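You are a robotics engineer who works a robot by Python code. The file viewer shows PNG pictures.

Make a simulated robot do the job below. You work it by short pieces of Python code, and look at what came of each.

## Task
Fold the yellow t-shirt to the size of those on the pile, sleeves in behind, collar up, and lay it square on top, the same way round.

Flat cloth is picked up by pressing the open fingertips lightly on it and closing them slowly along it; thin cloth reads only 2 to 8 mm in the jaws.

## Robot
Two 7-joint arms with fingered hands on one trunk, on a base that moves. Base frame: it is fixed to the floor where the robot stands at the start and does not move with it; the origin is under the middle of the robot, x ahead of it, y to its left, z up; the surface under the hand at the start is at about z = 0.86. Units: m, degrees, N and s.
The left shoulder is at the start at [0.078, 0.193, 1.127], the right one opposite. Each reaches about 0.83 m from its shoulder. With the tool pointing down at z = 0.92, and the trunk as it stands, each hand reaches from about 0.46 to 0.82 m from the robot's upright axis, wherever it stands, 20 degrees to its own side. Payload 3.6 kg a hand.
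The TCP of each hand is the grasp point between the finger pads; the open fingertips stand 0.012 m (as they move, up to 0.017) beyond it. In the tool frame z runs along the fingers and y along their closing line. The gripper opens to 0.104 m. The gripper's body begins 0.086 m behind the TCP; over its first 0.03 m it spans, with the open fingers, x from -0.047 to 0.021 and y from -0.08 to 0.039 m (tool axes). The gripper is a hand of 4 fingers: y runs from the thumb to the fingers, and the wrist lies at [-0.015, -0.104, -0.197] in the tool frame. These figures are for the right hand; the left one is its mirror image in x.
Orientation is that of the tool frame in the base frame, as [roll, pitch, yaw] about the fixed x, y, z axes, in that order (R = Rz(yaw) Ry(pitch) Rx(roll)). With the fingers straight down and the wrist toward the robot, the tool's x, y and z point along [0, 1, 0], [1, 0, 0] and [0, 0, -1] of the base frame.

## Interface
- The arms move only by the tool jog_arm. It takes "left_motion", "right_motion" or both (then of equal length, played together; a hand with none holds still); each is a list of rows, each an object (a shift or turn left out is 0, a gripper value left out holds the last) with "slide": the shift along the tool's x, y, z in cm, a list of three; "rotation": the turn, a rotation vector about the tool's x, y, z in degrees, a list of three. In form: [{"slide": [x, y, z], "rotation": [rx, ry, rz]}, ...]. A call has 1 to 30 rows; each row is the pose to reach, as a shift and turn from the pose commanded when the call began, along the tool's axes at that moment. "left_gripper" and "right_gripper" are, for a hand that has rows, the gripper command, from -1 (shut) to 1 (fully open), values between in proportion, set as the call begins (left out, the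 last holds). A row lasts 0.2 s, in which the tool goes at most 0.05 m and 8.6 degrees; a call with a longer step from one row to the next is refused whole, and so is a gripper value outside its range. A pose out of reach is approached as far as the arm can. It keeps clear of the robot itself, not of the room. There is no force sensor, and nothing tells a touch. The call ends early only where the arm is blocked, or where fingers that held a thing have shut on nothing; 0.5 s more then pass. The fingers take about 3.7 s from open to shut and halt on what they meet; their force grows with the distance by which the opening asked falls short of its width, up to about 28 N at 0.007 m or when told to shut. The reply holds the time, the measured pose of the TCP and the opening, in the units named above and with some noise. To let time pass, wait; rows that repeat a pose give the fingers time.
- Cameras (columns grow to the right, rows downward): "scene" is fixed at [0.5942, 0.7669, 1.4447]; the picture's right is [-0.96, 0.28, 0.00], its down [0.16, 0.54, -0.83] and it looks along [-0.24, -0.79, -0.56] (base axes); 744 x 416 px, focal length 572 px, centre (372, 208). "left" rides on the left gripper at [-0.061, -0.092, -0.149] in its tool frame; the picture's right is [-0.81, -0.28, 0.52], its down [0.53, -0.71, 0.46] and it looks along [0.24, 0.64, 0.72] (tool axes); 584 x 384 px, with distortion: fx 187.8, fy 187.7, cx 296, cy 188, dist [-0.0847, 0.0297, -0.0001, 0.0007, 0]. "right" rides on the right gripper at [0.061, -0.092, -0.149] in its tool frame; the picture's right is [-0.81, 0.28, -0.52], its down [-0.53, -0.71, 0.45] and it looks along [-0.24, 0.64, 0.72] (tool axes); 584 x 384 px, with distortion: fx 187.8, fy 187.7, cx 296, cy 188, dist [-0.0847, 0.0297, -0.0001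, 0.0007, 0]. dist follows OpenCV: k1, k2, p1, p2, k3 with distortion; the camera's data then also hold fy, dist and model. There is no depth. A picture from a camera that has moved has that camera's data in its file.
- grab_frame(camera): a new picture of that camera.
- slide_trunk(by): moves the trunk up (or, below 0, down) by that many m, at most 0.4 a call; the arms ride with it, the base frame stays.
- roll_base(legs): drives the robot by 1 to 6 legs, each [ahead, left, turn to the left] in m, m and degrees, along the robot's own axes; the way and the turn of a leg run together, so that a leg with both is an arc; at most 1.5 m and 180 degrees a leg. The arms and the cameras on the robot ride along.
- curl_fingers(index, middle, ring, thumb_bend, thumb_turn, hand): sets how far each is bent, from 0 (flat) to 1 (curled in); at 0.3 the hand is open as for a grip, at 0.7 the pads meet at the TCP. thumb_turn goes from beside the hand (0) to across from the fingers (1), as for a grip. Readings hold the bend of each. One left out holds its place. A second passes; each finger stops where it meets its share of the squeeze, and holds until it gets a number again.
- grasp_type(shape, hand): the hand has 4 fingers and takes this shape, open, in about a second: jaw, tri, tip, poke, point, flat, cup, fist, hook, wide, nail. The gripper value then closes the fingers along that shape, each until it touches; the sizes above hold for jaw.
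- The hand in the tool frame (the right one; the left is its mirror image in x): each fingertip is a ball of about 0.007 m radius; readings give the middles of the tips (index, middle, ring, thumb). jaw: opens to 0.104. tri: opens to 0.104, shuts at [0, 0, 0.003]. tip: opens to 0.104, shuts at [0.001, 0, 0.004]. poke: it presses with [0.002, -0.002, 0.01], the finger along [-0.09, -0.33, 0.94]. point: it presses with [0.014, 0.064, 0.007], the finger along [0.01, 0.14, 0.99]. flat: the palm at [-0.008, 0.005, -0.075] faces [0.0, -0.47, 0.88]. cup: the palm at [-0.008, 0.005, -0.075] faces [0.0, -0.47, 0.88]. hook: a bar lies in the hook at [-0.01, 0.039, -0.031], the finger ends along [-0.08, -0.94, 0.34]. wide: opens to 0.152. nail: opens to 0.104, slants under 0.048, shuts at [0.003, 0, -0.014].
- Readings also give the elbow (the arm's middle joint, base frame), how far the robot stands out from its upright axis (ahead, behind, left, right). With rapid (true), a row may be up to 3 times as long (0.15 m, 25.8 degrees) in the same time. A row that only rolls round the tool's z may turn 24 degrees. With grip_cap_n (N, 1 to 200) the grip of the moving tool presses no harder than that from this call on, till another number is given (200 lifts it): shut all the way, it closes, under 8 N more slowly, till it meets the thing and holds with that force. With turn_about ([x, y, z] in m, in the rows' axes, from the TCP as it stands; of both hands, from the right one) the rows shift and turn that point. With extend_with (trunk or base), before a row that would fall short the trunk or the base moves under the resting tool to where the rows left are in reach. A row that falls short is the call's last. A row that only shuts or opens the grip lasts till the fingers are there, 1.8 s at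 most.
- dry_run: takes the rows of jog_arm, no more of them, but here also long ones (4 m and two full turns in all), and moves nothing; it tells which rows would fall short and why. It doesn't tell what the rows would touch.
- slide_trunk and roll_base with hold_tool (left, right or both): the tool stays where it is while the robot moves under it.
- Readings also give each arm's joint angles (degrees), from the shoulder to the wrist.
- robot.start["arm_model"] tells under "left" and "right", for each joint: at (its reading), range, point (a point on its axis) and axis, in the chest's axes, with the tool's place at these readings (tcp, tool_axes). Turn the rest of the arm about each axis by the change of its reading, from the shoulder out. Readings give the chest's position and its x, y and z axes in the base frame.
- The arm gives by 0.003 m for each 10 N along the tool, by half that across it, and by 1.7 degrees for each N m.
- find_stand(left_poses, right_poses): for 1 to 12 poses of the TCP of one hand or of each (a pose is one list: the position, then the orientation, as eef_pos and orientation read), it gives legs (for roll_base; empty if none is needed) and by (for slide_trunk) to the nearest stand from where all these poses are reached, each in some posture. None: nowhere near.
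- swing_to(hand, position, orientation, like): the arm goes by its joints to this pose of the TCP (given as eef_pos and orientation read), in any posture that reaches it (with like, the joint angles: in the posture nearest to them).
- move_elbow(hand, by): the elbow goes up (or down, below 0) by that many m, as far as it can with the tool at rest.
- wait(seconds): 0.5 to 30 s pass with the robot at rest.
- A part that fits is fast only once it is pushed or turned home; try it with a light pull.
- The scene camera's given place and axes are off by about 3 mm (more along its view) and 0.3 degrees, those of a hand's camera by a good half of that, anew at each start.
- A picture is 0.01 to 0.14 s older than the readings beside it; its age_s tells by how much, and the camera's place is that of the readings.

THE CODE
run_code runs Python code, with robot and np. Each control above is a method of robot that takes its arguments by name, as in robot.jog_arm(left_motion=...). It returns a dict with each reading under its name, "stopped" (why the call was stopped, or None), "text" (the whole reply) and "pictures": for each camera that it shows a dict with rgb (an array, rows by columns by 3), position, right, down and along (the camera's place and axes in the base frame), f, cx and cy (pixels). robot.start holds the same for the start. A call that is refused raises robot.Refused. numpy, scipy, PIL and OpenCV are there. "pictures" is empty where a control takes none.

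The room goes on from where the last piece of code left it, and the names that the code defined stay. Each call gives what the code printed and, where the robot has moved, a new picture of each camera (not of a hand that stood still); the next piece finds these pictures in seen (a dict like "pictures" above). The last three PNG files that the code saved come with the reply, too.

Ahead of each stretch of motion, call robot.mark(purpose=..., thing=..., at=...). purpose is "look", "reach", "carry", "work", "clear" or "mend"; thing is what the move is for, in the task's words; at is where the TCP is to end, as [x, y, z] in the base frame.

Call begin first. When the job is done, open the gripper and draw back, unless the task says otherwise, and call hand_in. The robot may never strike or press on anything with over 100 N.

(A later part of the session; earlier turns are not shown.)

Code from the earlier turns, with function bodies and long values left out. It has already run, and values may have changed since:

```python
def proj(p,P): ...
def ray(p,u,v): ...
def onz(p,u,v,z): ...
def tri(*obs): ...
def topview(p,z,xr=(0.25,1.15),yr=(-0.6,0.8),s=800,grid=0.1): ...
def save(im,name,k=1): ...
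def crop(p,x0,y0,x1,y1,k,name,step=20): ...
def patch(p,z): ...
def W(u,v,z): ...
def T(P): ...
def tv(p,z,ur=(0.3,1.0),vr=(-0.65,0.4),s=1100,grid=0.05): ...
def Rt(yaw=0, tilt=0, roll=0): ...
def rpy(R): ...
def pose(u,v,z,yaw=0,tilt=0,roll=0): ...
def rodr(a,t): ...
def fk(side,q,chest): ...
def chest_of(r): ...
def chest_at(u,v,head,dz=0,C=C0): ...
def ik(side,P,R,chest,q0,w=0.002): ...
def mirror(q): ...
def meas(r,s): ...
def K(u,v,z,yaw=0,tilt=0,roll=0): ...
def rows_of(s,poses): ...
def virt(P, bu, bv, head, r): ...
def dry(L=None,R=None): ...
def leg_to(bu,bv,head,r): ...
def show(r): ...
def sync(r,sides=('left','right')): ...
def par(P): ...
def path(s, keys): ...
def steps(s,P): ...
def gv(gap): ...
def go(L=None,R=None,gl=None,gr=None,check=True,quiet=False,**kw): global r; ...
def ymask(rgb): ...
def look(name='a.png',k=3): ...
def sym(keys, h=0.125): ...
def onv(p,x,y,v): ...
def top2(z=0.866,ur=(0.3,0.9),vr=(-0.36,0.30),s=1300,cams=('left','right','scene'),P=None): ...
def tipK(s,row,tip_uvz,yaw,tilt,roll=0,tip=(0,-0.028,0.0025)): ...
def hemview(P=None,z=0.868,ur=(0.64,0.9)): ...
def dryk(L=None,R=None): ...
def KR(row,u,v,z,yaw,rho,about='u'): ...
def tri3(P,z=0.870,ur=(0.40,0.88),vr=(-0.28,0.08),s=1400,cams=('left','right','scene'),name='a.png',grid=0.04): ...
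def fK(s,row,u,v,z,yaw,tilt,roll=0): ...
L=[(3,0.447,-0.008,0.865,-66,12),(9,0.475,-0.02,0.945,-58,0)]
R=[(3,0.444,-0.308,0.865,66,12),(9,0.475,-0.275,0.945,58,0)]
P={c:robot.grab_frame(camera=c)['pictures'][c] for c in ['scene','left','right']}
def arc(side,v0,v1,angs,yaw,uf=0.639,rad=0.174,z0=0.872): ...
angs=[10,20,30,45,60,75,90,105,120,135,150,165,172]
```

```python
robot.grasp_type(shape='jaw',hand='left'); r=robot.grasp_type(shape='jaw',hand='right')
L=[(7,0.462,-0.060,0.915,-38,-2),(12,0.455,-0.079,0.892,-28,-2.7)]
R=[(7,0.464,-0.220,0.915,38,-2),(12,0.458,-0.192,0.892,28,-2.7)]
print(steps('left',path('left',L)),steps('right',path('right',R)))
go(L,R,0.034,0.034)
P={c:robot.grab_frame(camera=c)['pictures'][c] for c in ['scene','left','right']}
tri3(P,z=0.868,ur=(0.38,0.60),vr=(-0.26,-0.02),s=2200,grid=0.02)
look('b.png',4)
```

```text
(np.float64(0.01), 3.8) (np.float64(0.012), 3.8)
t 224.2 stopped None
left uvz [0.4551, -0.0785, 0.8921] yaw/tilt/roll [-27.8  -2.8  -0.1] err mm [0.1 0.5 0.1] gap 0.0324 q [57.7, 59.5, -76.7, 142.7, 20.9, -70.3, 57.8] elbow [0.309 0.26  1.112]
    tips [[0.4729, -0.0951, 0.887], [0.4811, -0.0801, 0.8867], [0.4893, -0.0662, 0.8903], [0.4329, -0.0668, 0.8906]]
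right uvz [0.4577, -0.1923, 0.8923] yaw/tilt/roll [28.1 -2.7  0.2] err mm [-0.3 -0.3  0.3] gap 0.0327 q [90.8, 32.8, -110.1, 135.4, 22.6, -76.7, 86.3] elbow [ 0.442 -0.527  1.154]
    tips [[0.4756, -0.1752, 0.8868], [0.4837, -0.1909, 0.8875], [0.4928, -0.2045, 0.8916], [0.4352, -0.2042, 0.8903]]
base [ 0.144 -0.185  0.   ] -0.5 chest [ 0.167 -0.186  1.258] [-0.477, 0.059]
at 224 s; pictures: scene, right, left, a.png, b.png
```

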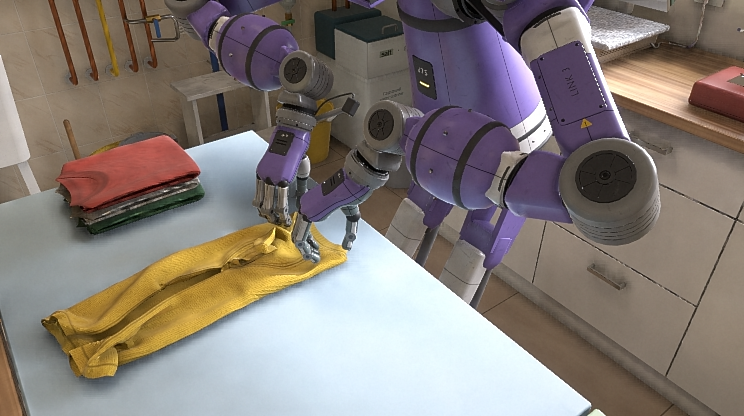

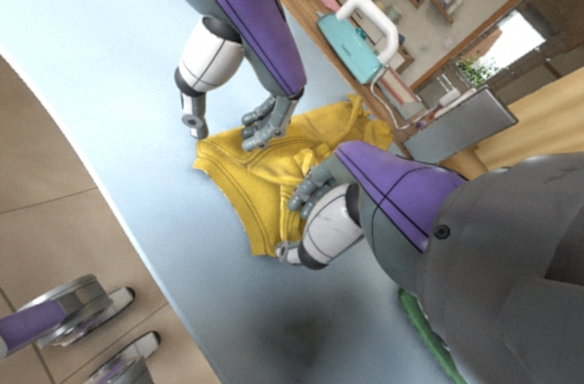

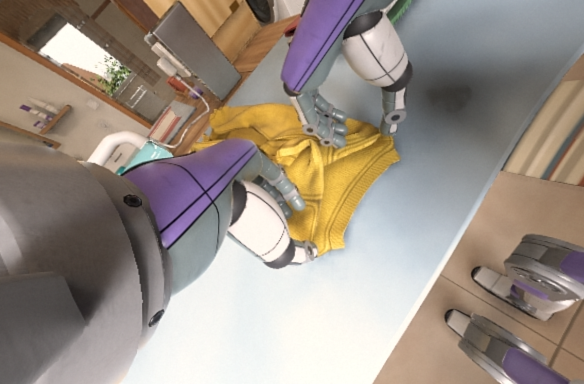

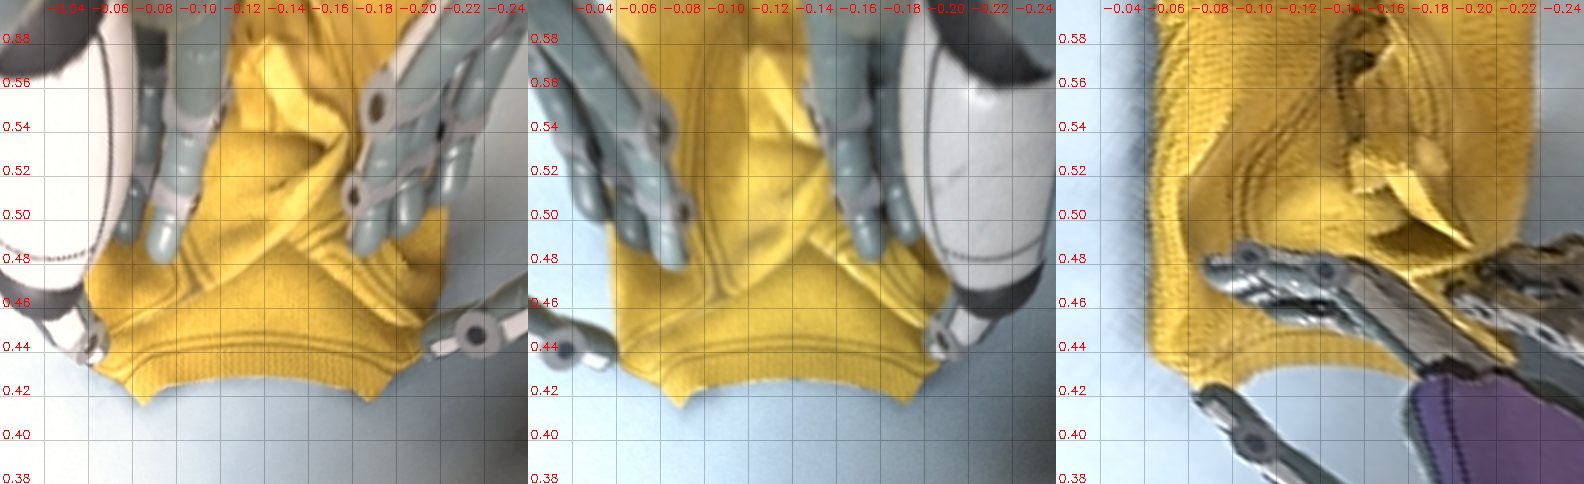

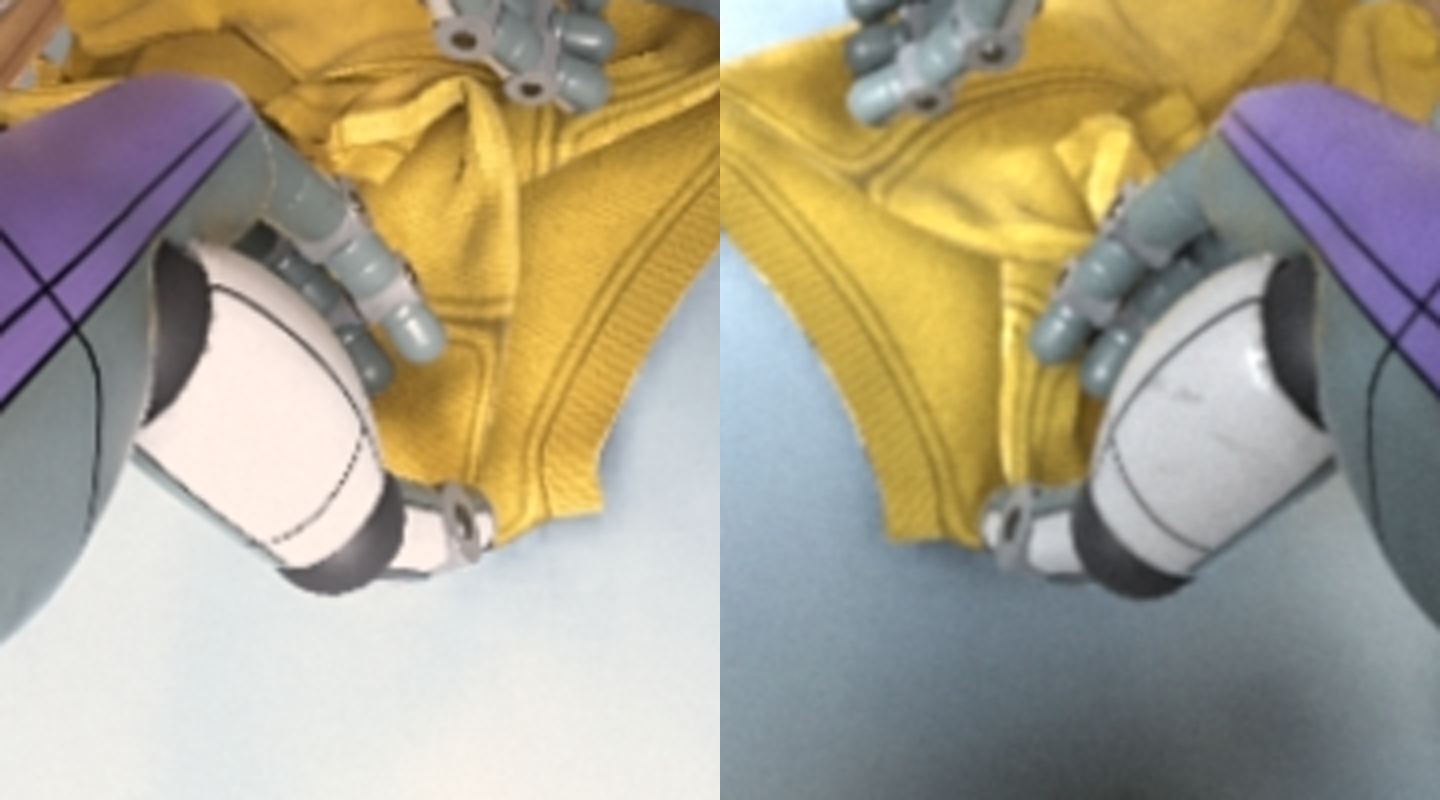

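```python
zl=0.8707
go([(3,0.456,-0.080,0.876,-28,-2),(5,0.456,-0.080,zl,-28,-2)],[(3,0.459,-0.191,0.876,28,-2),(5,0.459,-0.191,zl,28,-2)])
go([(9,0.456,-0.080,zl,-28,-2)],[(9,0.459,-0.191,zl,28,-2)],0,0)
look('b.png',4)
robot.mark(purpose="work",thing="yellow t-shirt (fold the collar half over the hem half)",at=[float(x) for x in W(0.805,-0.184,0.90)])
go([(5,0.460,-0.079,0.905,-28,-2)],[(5,0.463,-0.192,0.905,28,-2)])
look('c.png',4)
P={c:robot.grab_frame(camera=c)['pictures'][c] for c in ['scene','left','right']}
crop(P['scene'],200,170,380,310,7,'a.png',20)
```

```text
t 225.7 stopped None
left uvz [0.4572, -0.0807, 0.8748] yaw/tilt/roll [-27.8  -1.4  -0.1] err mm [ 1.2 -0.7  4.1] gap 0.0324 q [54.9, 58.9, -77.6, 140.2, 16.3, -67.1, 58.2] elbow [0.303 0.258 1.104]
    tips [[0.4743, -0.0959, 0.8709], [0.4823, -0.0817, 0.8711], [0.491, -0.0683, 0.8739], [0.435, -0.0691, 0.8727]]
right uvz [0.4593, -0.1907, 0.8747] yaw/tilt/roll [28.  -1.4 -0.1] err mm [0.3 0.3 4. ] gap 0.0333 q [88.0, 32.5, -111.4, 133.1, 17.8, -75.6, 86.6] elbow [ 0.437 -0.526  1.14 ]
    tips [[0.4769, -0.1743, 0.8702], [0.4844, -0.1903, 0.8709], [0.4945, -0.2029, 0.8747], [0.4369, -0.2025, 0.8721]]
base [ 0.144 -0.185  0.   ] -0.5 chest [ 0.167 -0.186  1.258] [-0.477, 0.059]
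t 229.4 stopped None
left uvz [0.4567, -0.0818, 0.8751] yaw/tilt/roll [-27.9  -1.6  -0.2] err mm [ 0.7 -1.8  4.4] gap 0.0 q [55.1, 58.7, -77.5, 140.2, 16.8, -67.3, 58.1] elbow [0.304 0.257 1.104]
    tips [[0.4579, -0.0903, 0.8697], [0.4654, -0.0757, 0.8705], [0.4702, -0.0584, 0.8748], [0.4522, -0.0781, 0.8713]]
right uvz [0.4586, -0.19, 0.8746] yaw/tilt/roll [28.2 -1.7  0. ] err mm [-0.4  1.   3.9] gap 0.0 q [88.1, 32.4, -111.3, 133.1, 18.2, -75.5, 86.5] elbow [ 0.438 -0.525  1.14 ]
    tips [[0.4589, -0.1825, 0.8692], [0.4686, -0.2006, 0.87], [0.4712, -0.2139, 0.8751], [0.4557, -0.1925, 0.8728]]
base [ 0.144 -0.185  0.   ] -0.5 chest [ 0.167 -0.186  1.258] [-0.477, 0.059]
t 230.7 stopped None
left uvz [0.4597, -0.0783, 0.9057] yaw/tilt/roll [-27.9  -2.   -0.1] err mm [-0.3  0.7  0.7] gap 0.0 q [58.6, 60.0, -74.9, 143.9, 23.0, -70.9, 57.1] elbow [0.31  0.261 1.116]
    tips [[0.4609, -0.0868, 0.9002], [0.4684, -0.0722, 0.9011], [0.4732, -0.055, 0.9054], [0.4552, -0.0746, 0.9019]]
right uvz [0.4628, -0.1923, 0.906] yaw/tilt/roll [28.  -2.  -0.1] err mm [-0.2 -0.3  1. ] gap 0.0 q [92.3, 33.1, -108.7, 136.5, 24.2, -77.5, 85.8] elbow [ 0.444 -0.529  1.161]
    tips [[0.4631, -0.1849, 0.9006], [0.4727, -0.203, 0.9014], [0.4753, -0.2163, 0.9066], [0.4599, -0.1949, 0.9042]]
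base [ 0.144 -0.185  0.   ] -0.5 chest [ 0.167 -0.186  1.258] [-0.477, 0.059]
at 231 s; pictures: scene, right, left, b.png, c.png, a.png
```

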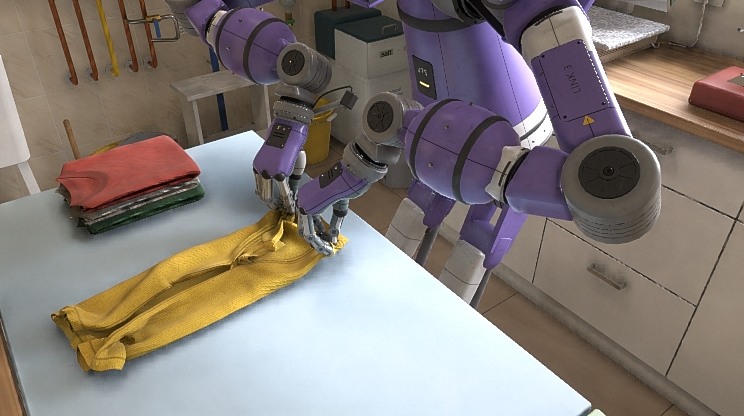

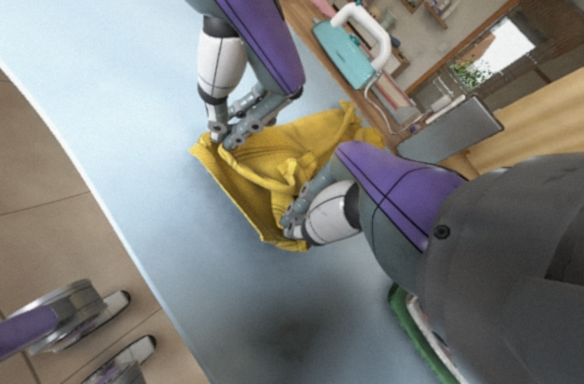

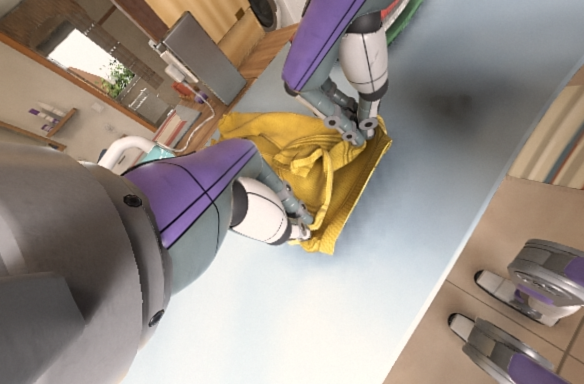

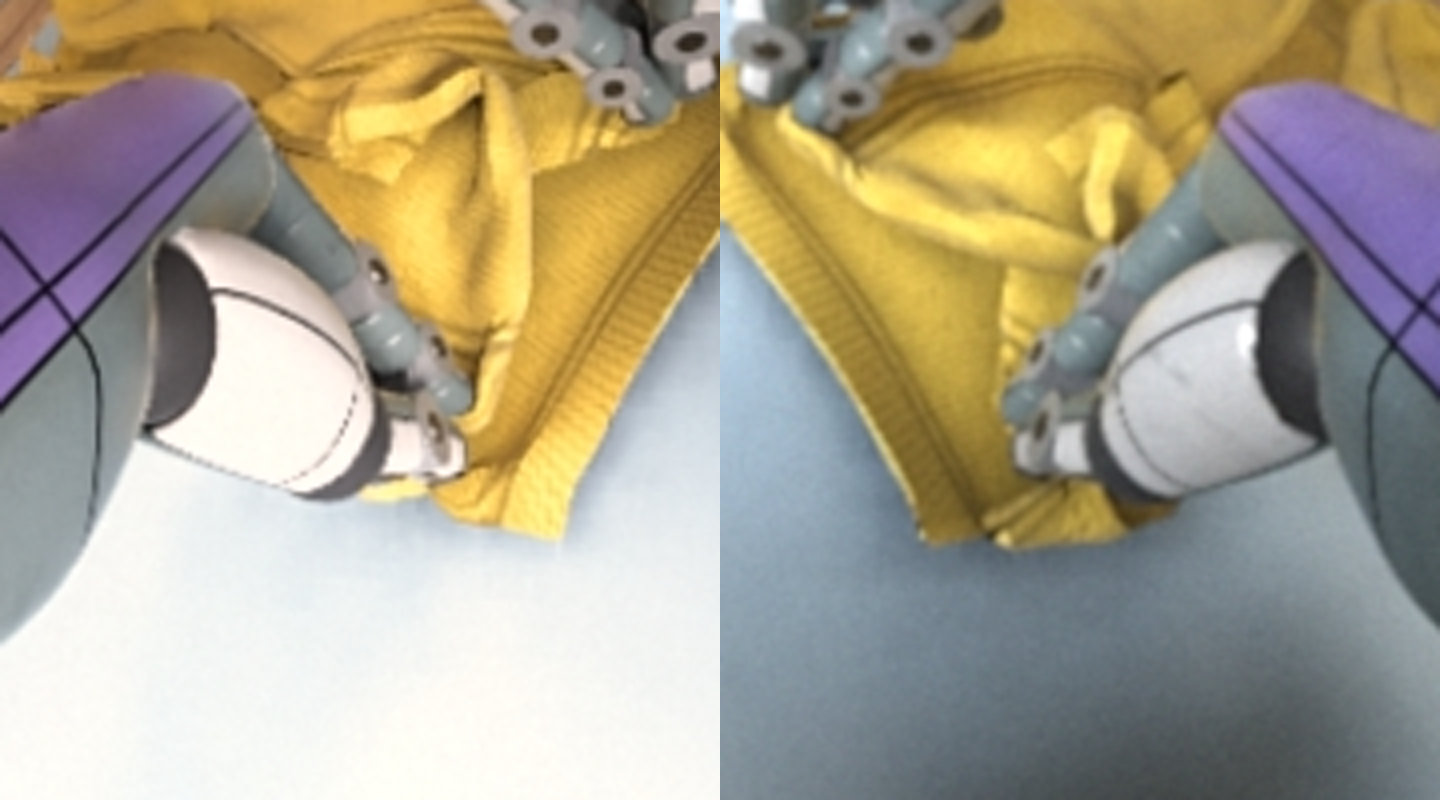

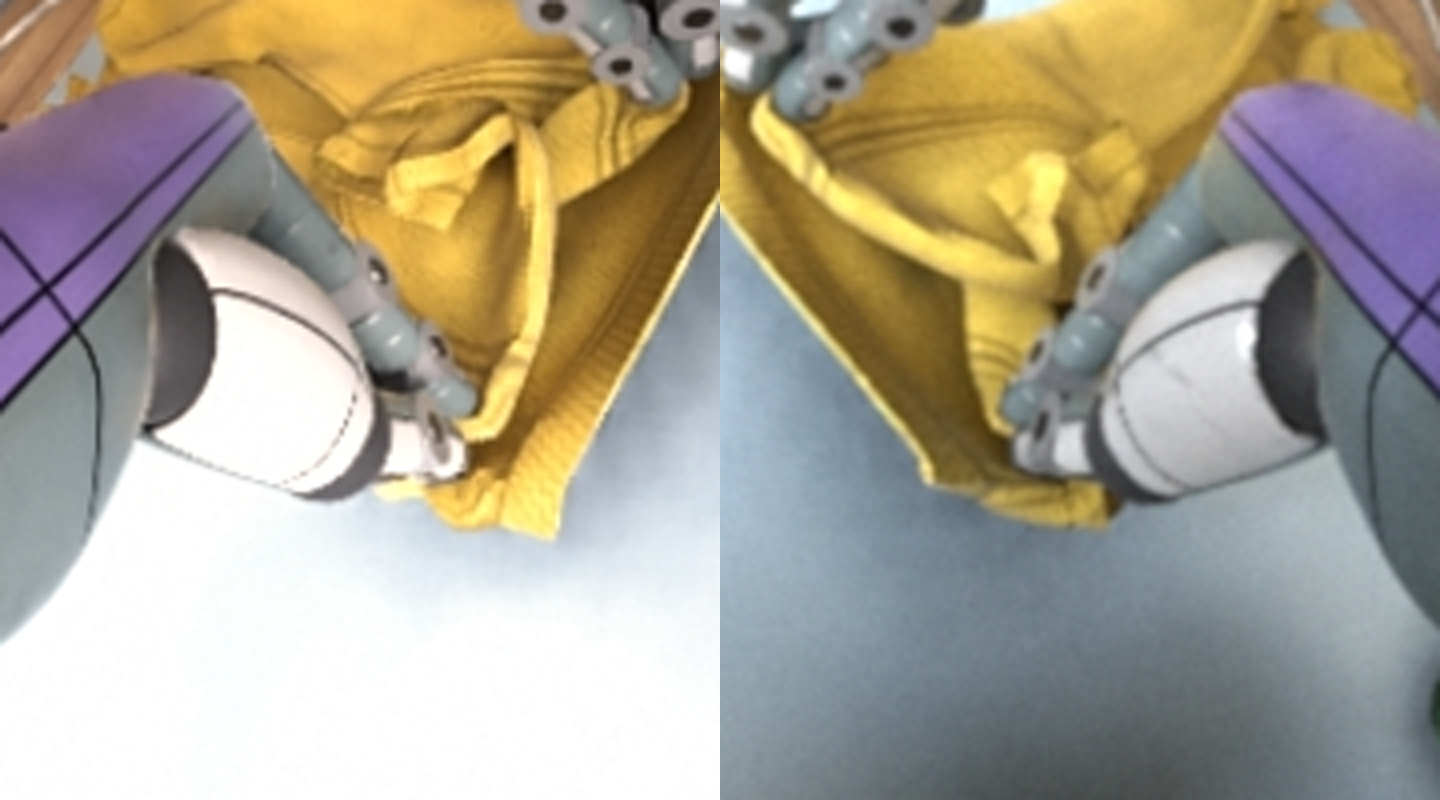

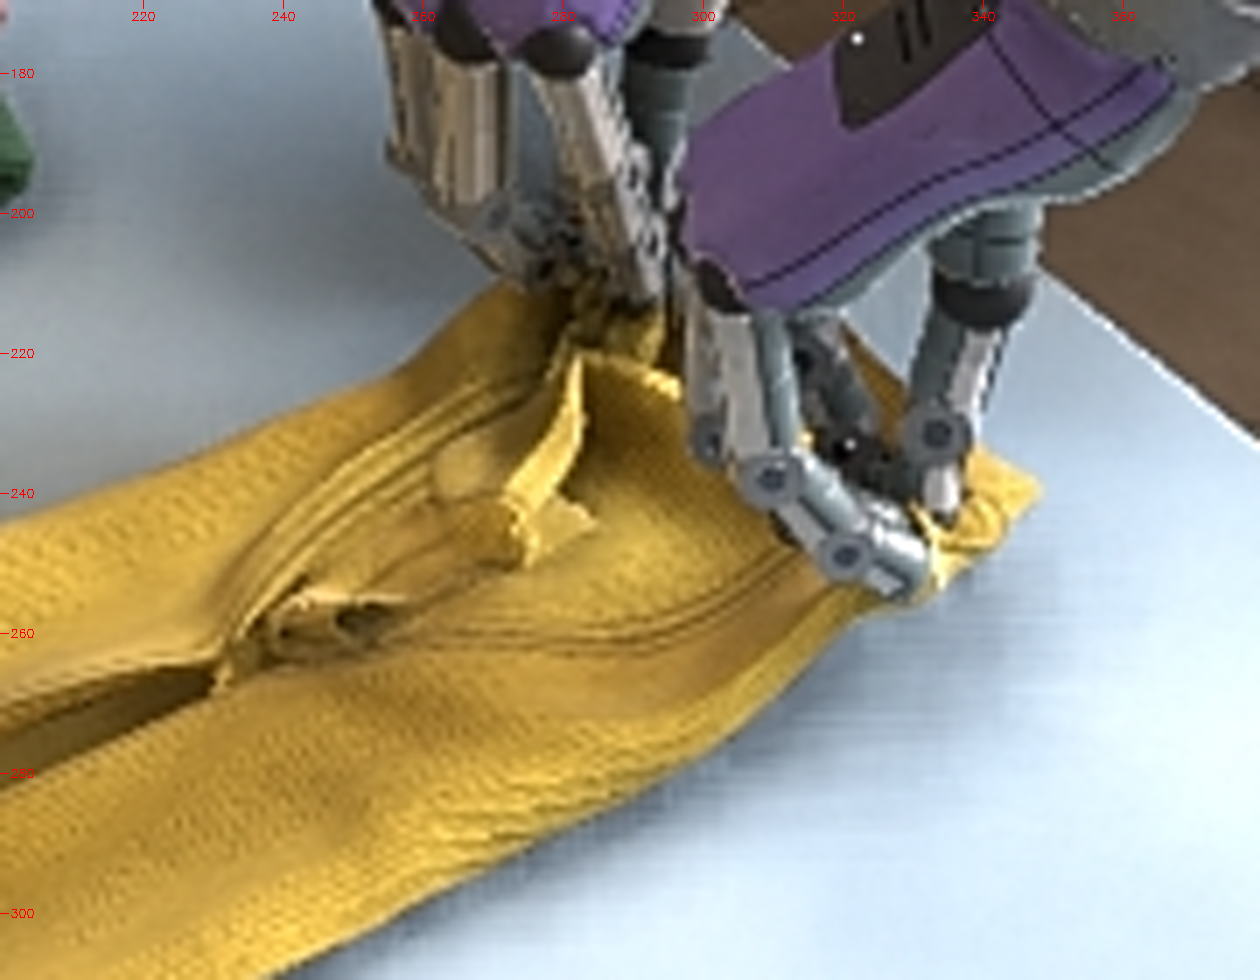

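```python
print(T(onz(P['scene'],51,316,0.866)))
def arck(rows,angs,uf,rad,z0,vl,vr,rhos,yaw=28):
    L=[];R=[]
    for row,a,l,r_,rho in zip(rows,angs,vl,vr,rhos):
        u=uf-rad*np.cos(np.radians(a)); z=z0+rad*np.sin(np.radians(a))
        L.append(KR(row,u,l,z,-yaw,rho,about='v')); R.append(KR(row,u,r_,z,yaw,rho,about='v'))
    return L,R
L,R=arck([3,6,9,12,15],[26,44,62,80,95],0.625,0.172,0.876,[-0.078,-0.077,-0.075,-0.074,-0.073],[-0.193,-0.193,-0.192,-0.191,-0.190],[3,5,8,11,14])
print(np.round(L,3)); print(steps('left',path('left',L)))
go(L,R)
look('c.png',4)
P={c:robot.grab_frame(camera=c)['pictures'][c] for c in ['scene','left','right']}
crop(P['scene'],30,100,330,390,4,'a.png',20)
```

```text
[ 0.841 -0.208  0.866]
[[  3.      0.47   -0.078   0.951 -28.033  -2.649  -1.409]
 [  6.      0.501  -0.077   0.995 -28.091  -4.414  -2.352]
 [  9.      0.544  -0.075   1.028 -28.233  -7.058  -3.775]
 [ 12.      0.595  -0.074   1.045 -28.443  -9.699  -5.214]
 [ 15.      0.64   -0.073   1.047 -28.722 -12.334  -6.676]]
(np.float64(0.019), 1.2)
NOT MOVED: left hand would fall short: row 1, 2, 3, 4, 5 (row 1: joint 4 at its end (1 is at the shoulder); short by 0.005 m and 0.0 degrees; another posture of the arm reaches the last pose; with extend_with the robot looks for a place from which the rows are in reach)
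at 231 s; pictures: scene, c.png, a.png
```

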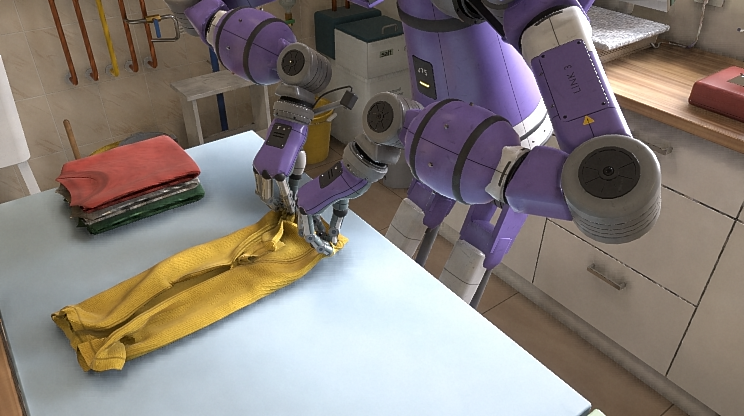

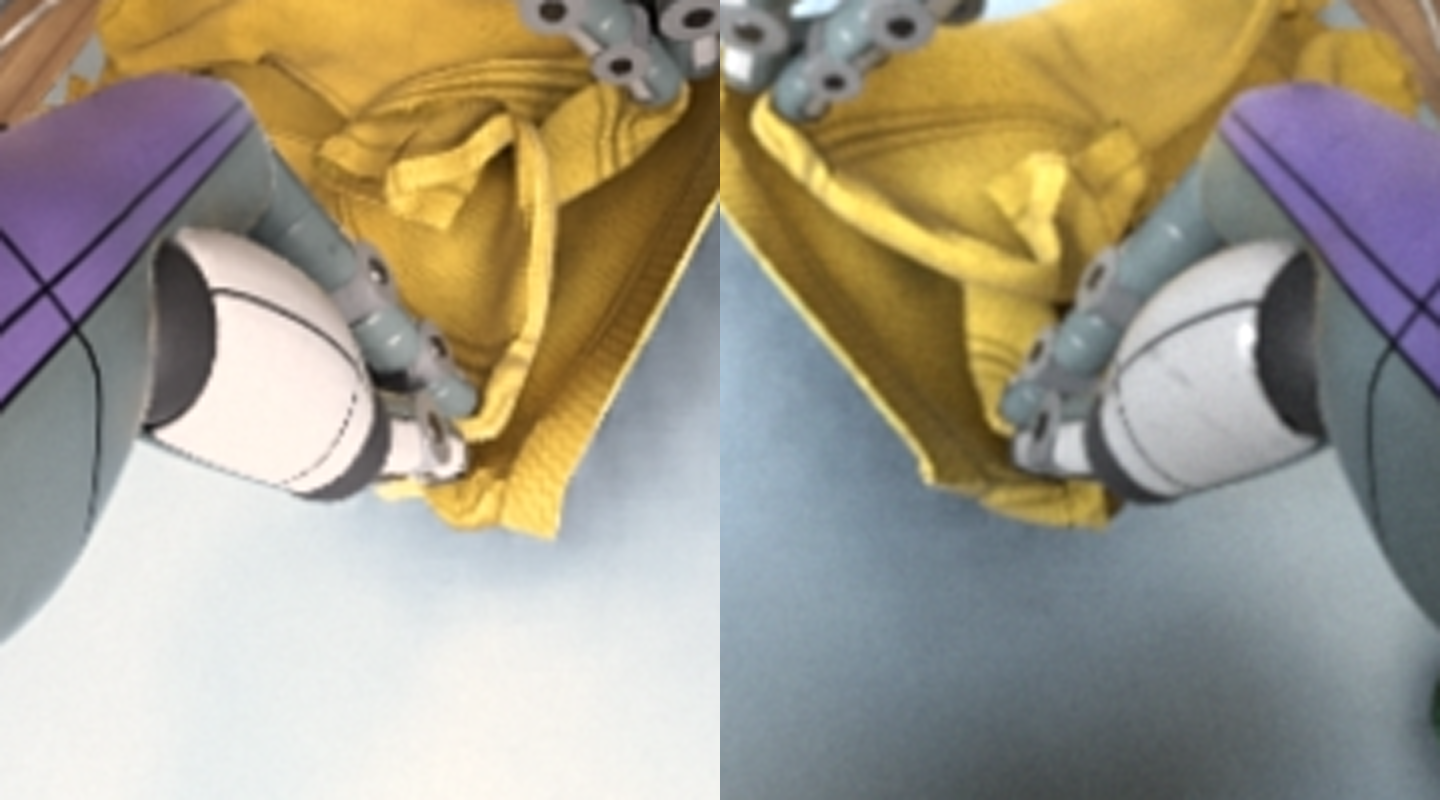

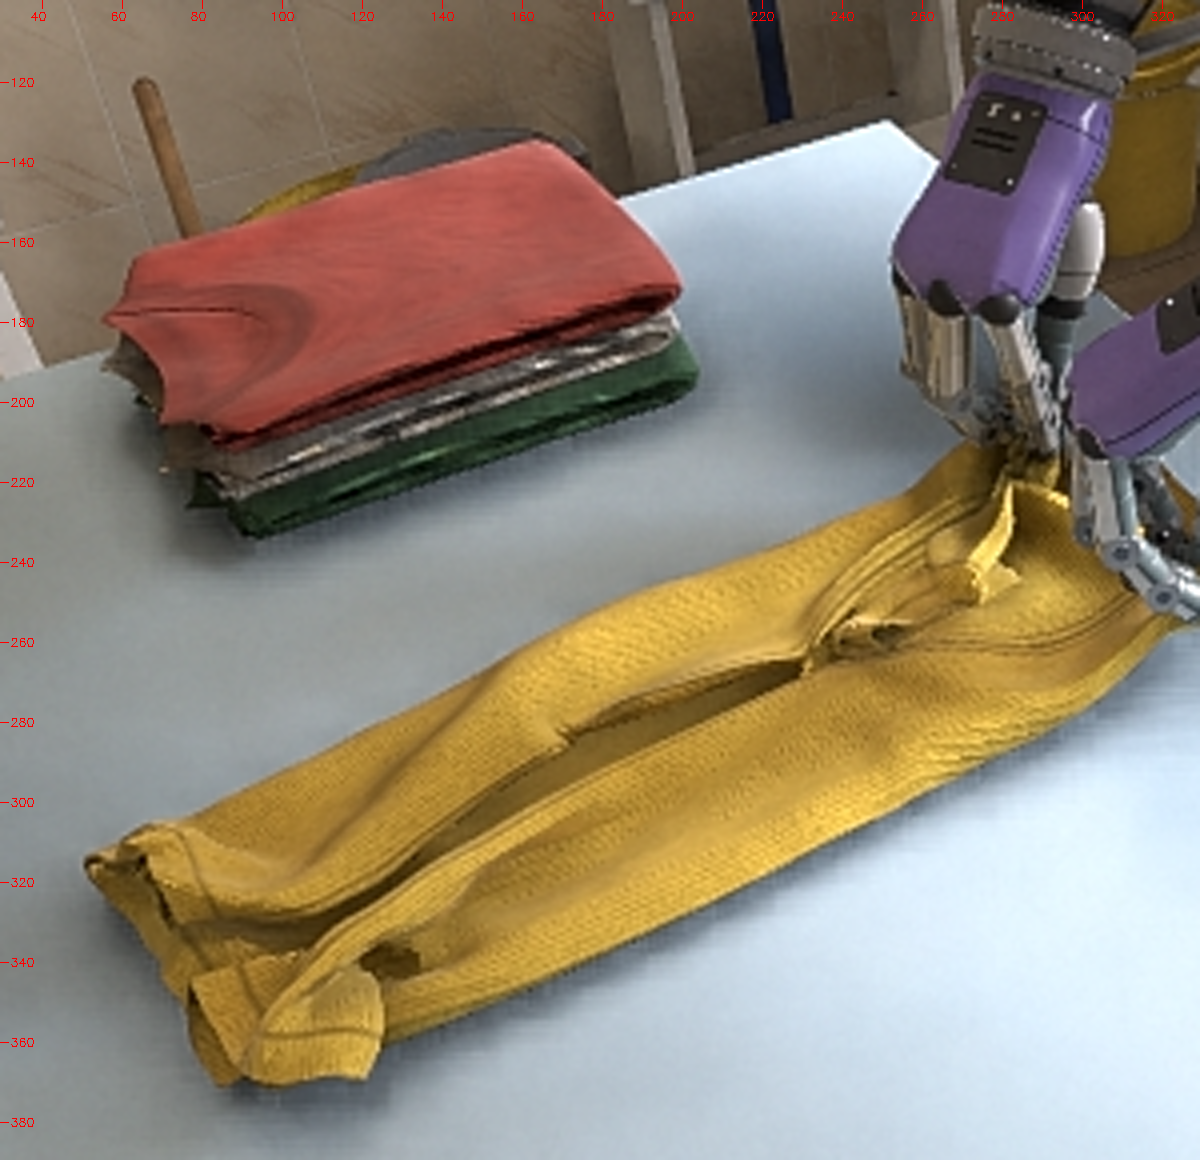

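```python
L,R=arck([4,7,10,13,16],[27,45,62,80,95],0.628,0.172,0.876,[-0.078,-0.077,-0.075,-0.074,-0.073],[-0.193,-0.193,-0.192,-0.191,-0.190],[10,13,15,17,19])
go(L,R)
look('c.png',4)
P={c:robot.grab_frame(camera=c)['pictures'][c] for c in ['scene','left','right']}
crop(P['scene'],30,100,330,390,4,'a.png',20)
```

```text
t 234.5 stopped None
left uvz [0.6427, -0.0725, 1.0474] yaw/tilt/roll [-29.4 -16.6  -9.2] err mm [-0.3  0.5  0.1] gap 0.0 q [91.1, 41.5, -62.7, 97.8, 77.1, -84.5, 26.7] elbow [0.433 0.192 1.186]
    tips [[0.6421, -0.0795, 1.043], [0.6509, -0.0618, 1.0405], [0.6555, -0.0491, 1.0428], [0.6384, -0.0678, 1.0451]]
right uvz [0.6428, -0.1898, 1.0476] yaw/tilt/roll [ 29.5 -16.6   9. ] err mm [-0.2  0.2  0.3] gap 0.0 q [110.2, 27.1, -89.5, 91.8, 84.9, -69.8, 39.7] elbow [ 0.474 -0.498  1.257]
    tips [[0.6416, -0.1823, 1.0424], [0.6503, -0.2006, 1.0407], [0.6549, -0.2138, 1.0441], [0.6395, -0.1923, 1.0467]]
base [ 0.144 -0.185  0.   ] -0.5 chest [ 0.167 -0.186  1.259] [-0.477, 0.059]
at 236 s; pictures: scene, right, left, c.png, a.png
```

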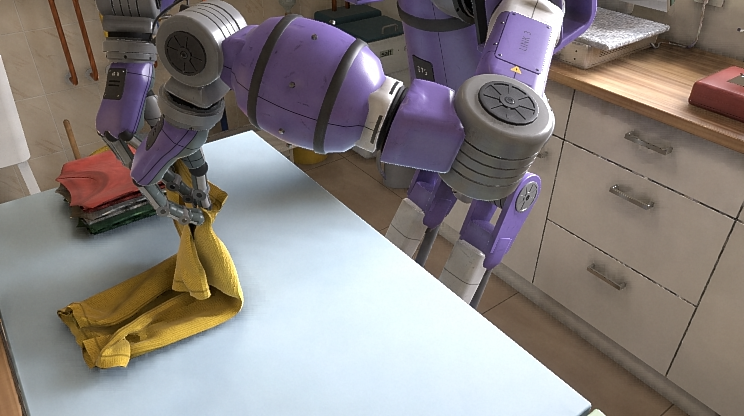

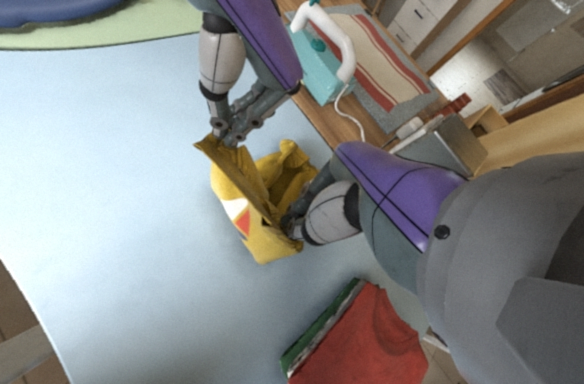

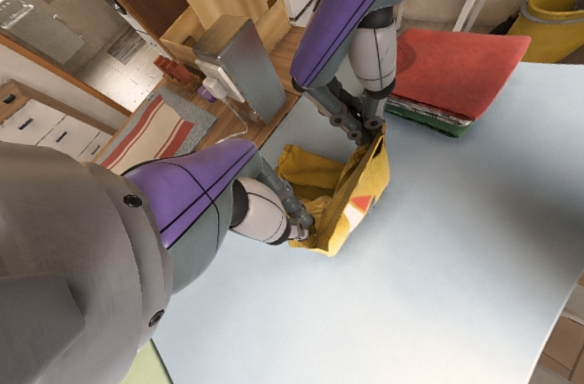

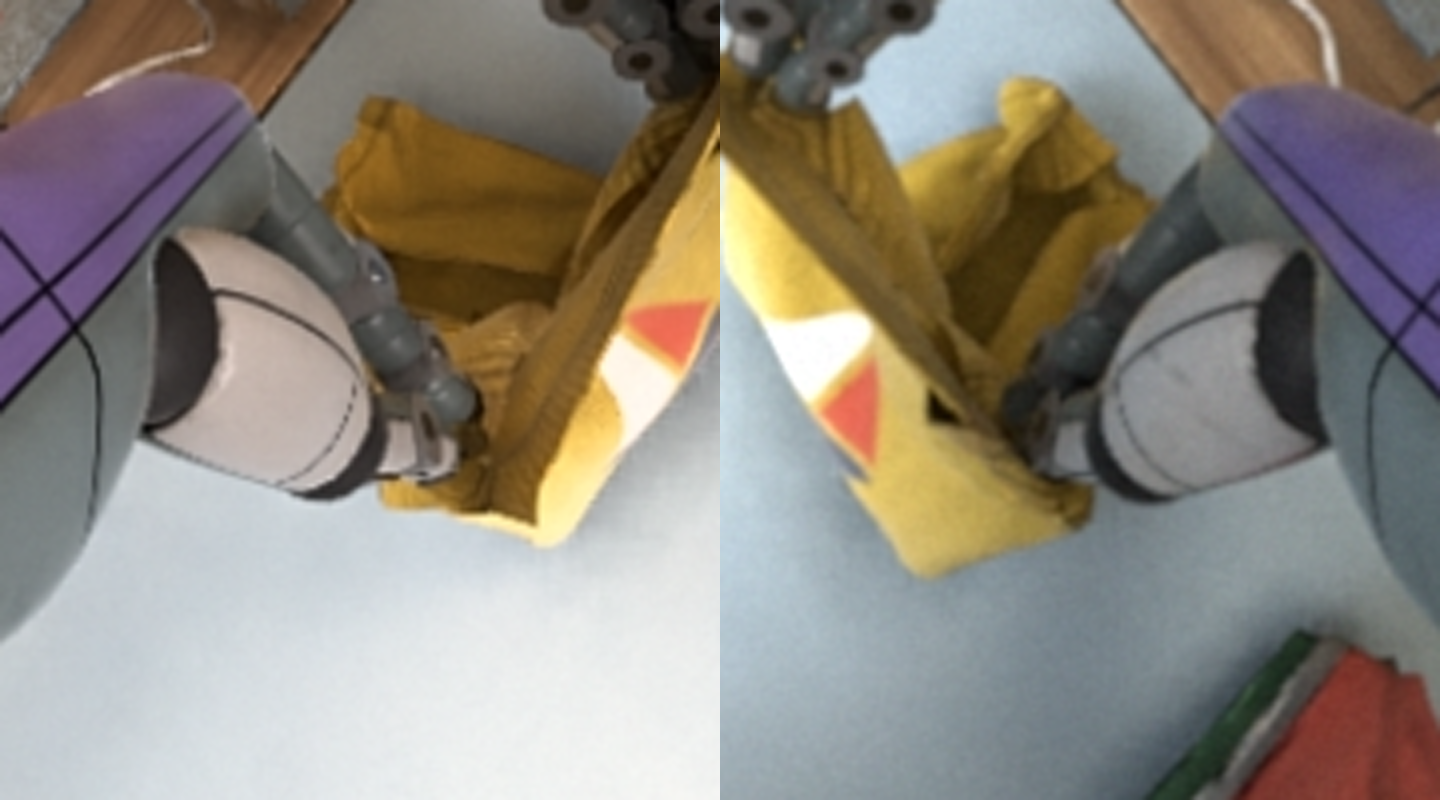

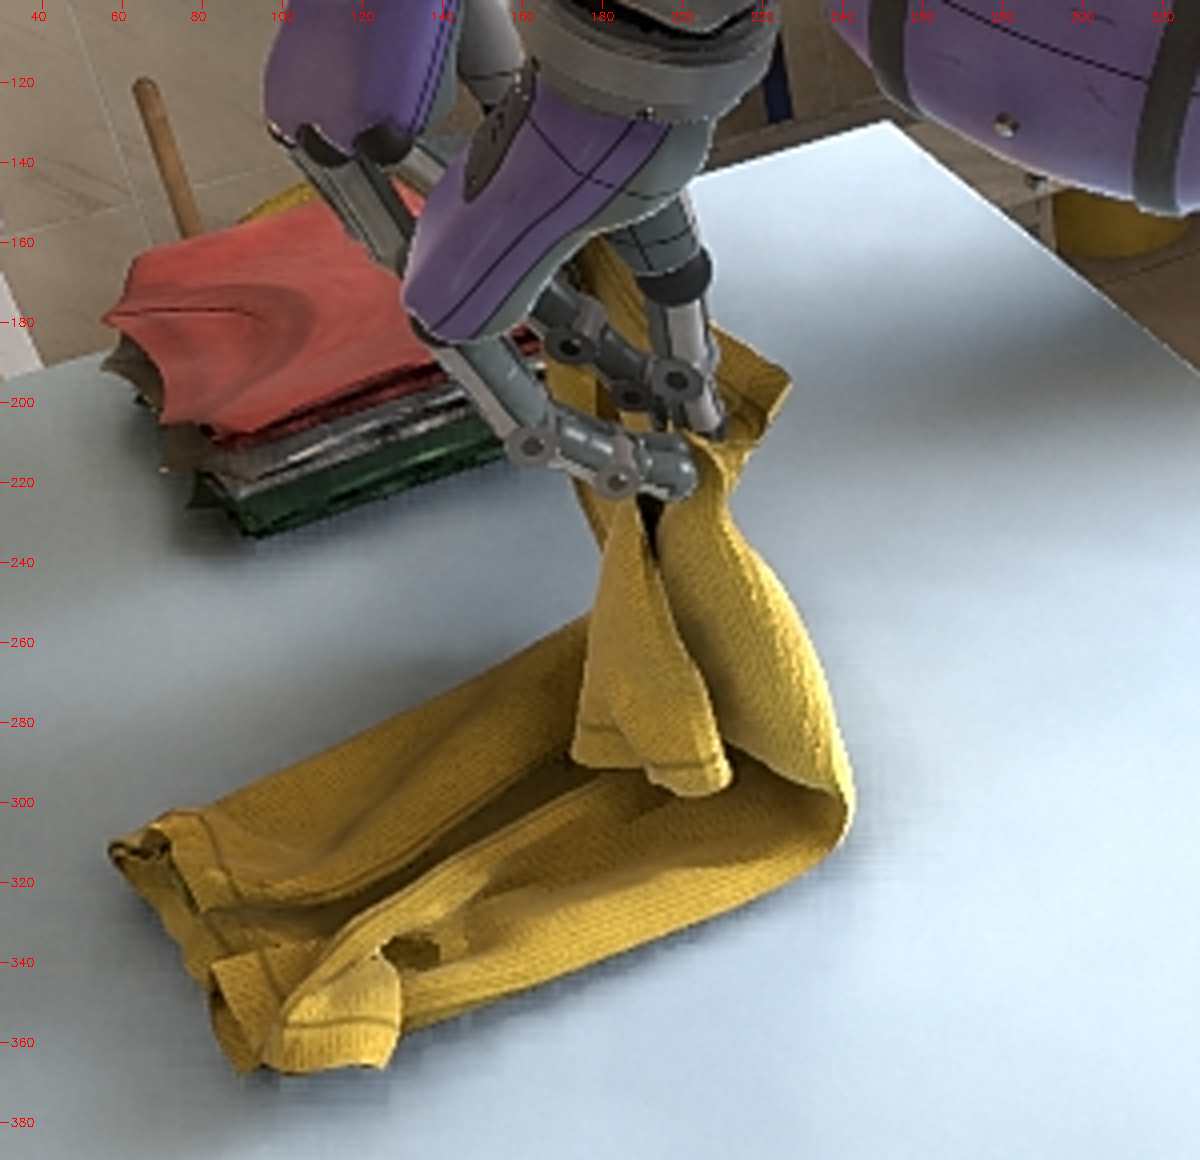

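```python
crop(P['scene'],150,170,260,330,8,'a.png',10)
crop(P['left'],260,120,410,270,7,'b.png',10)
crop(P['right'],180,120,330,280,7,'c.png',10)
for c in P: print(c,T(P[c]['position']))
```

```text
scene [0.816 0.525 1.445]
left [ 0.588 -0.082  1.225]
right [ 0.587 -0.178  1.225]
at 236 s; pictures: a.png, b.png, c.png
```

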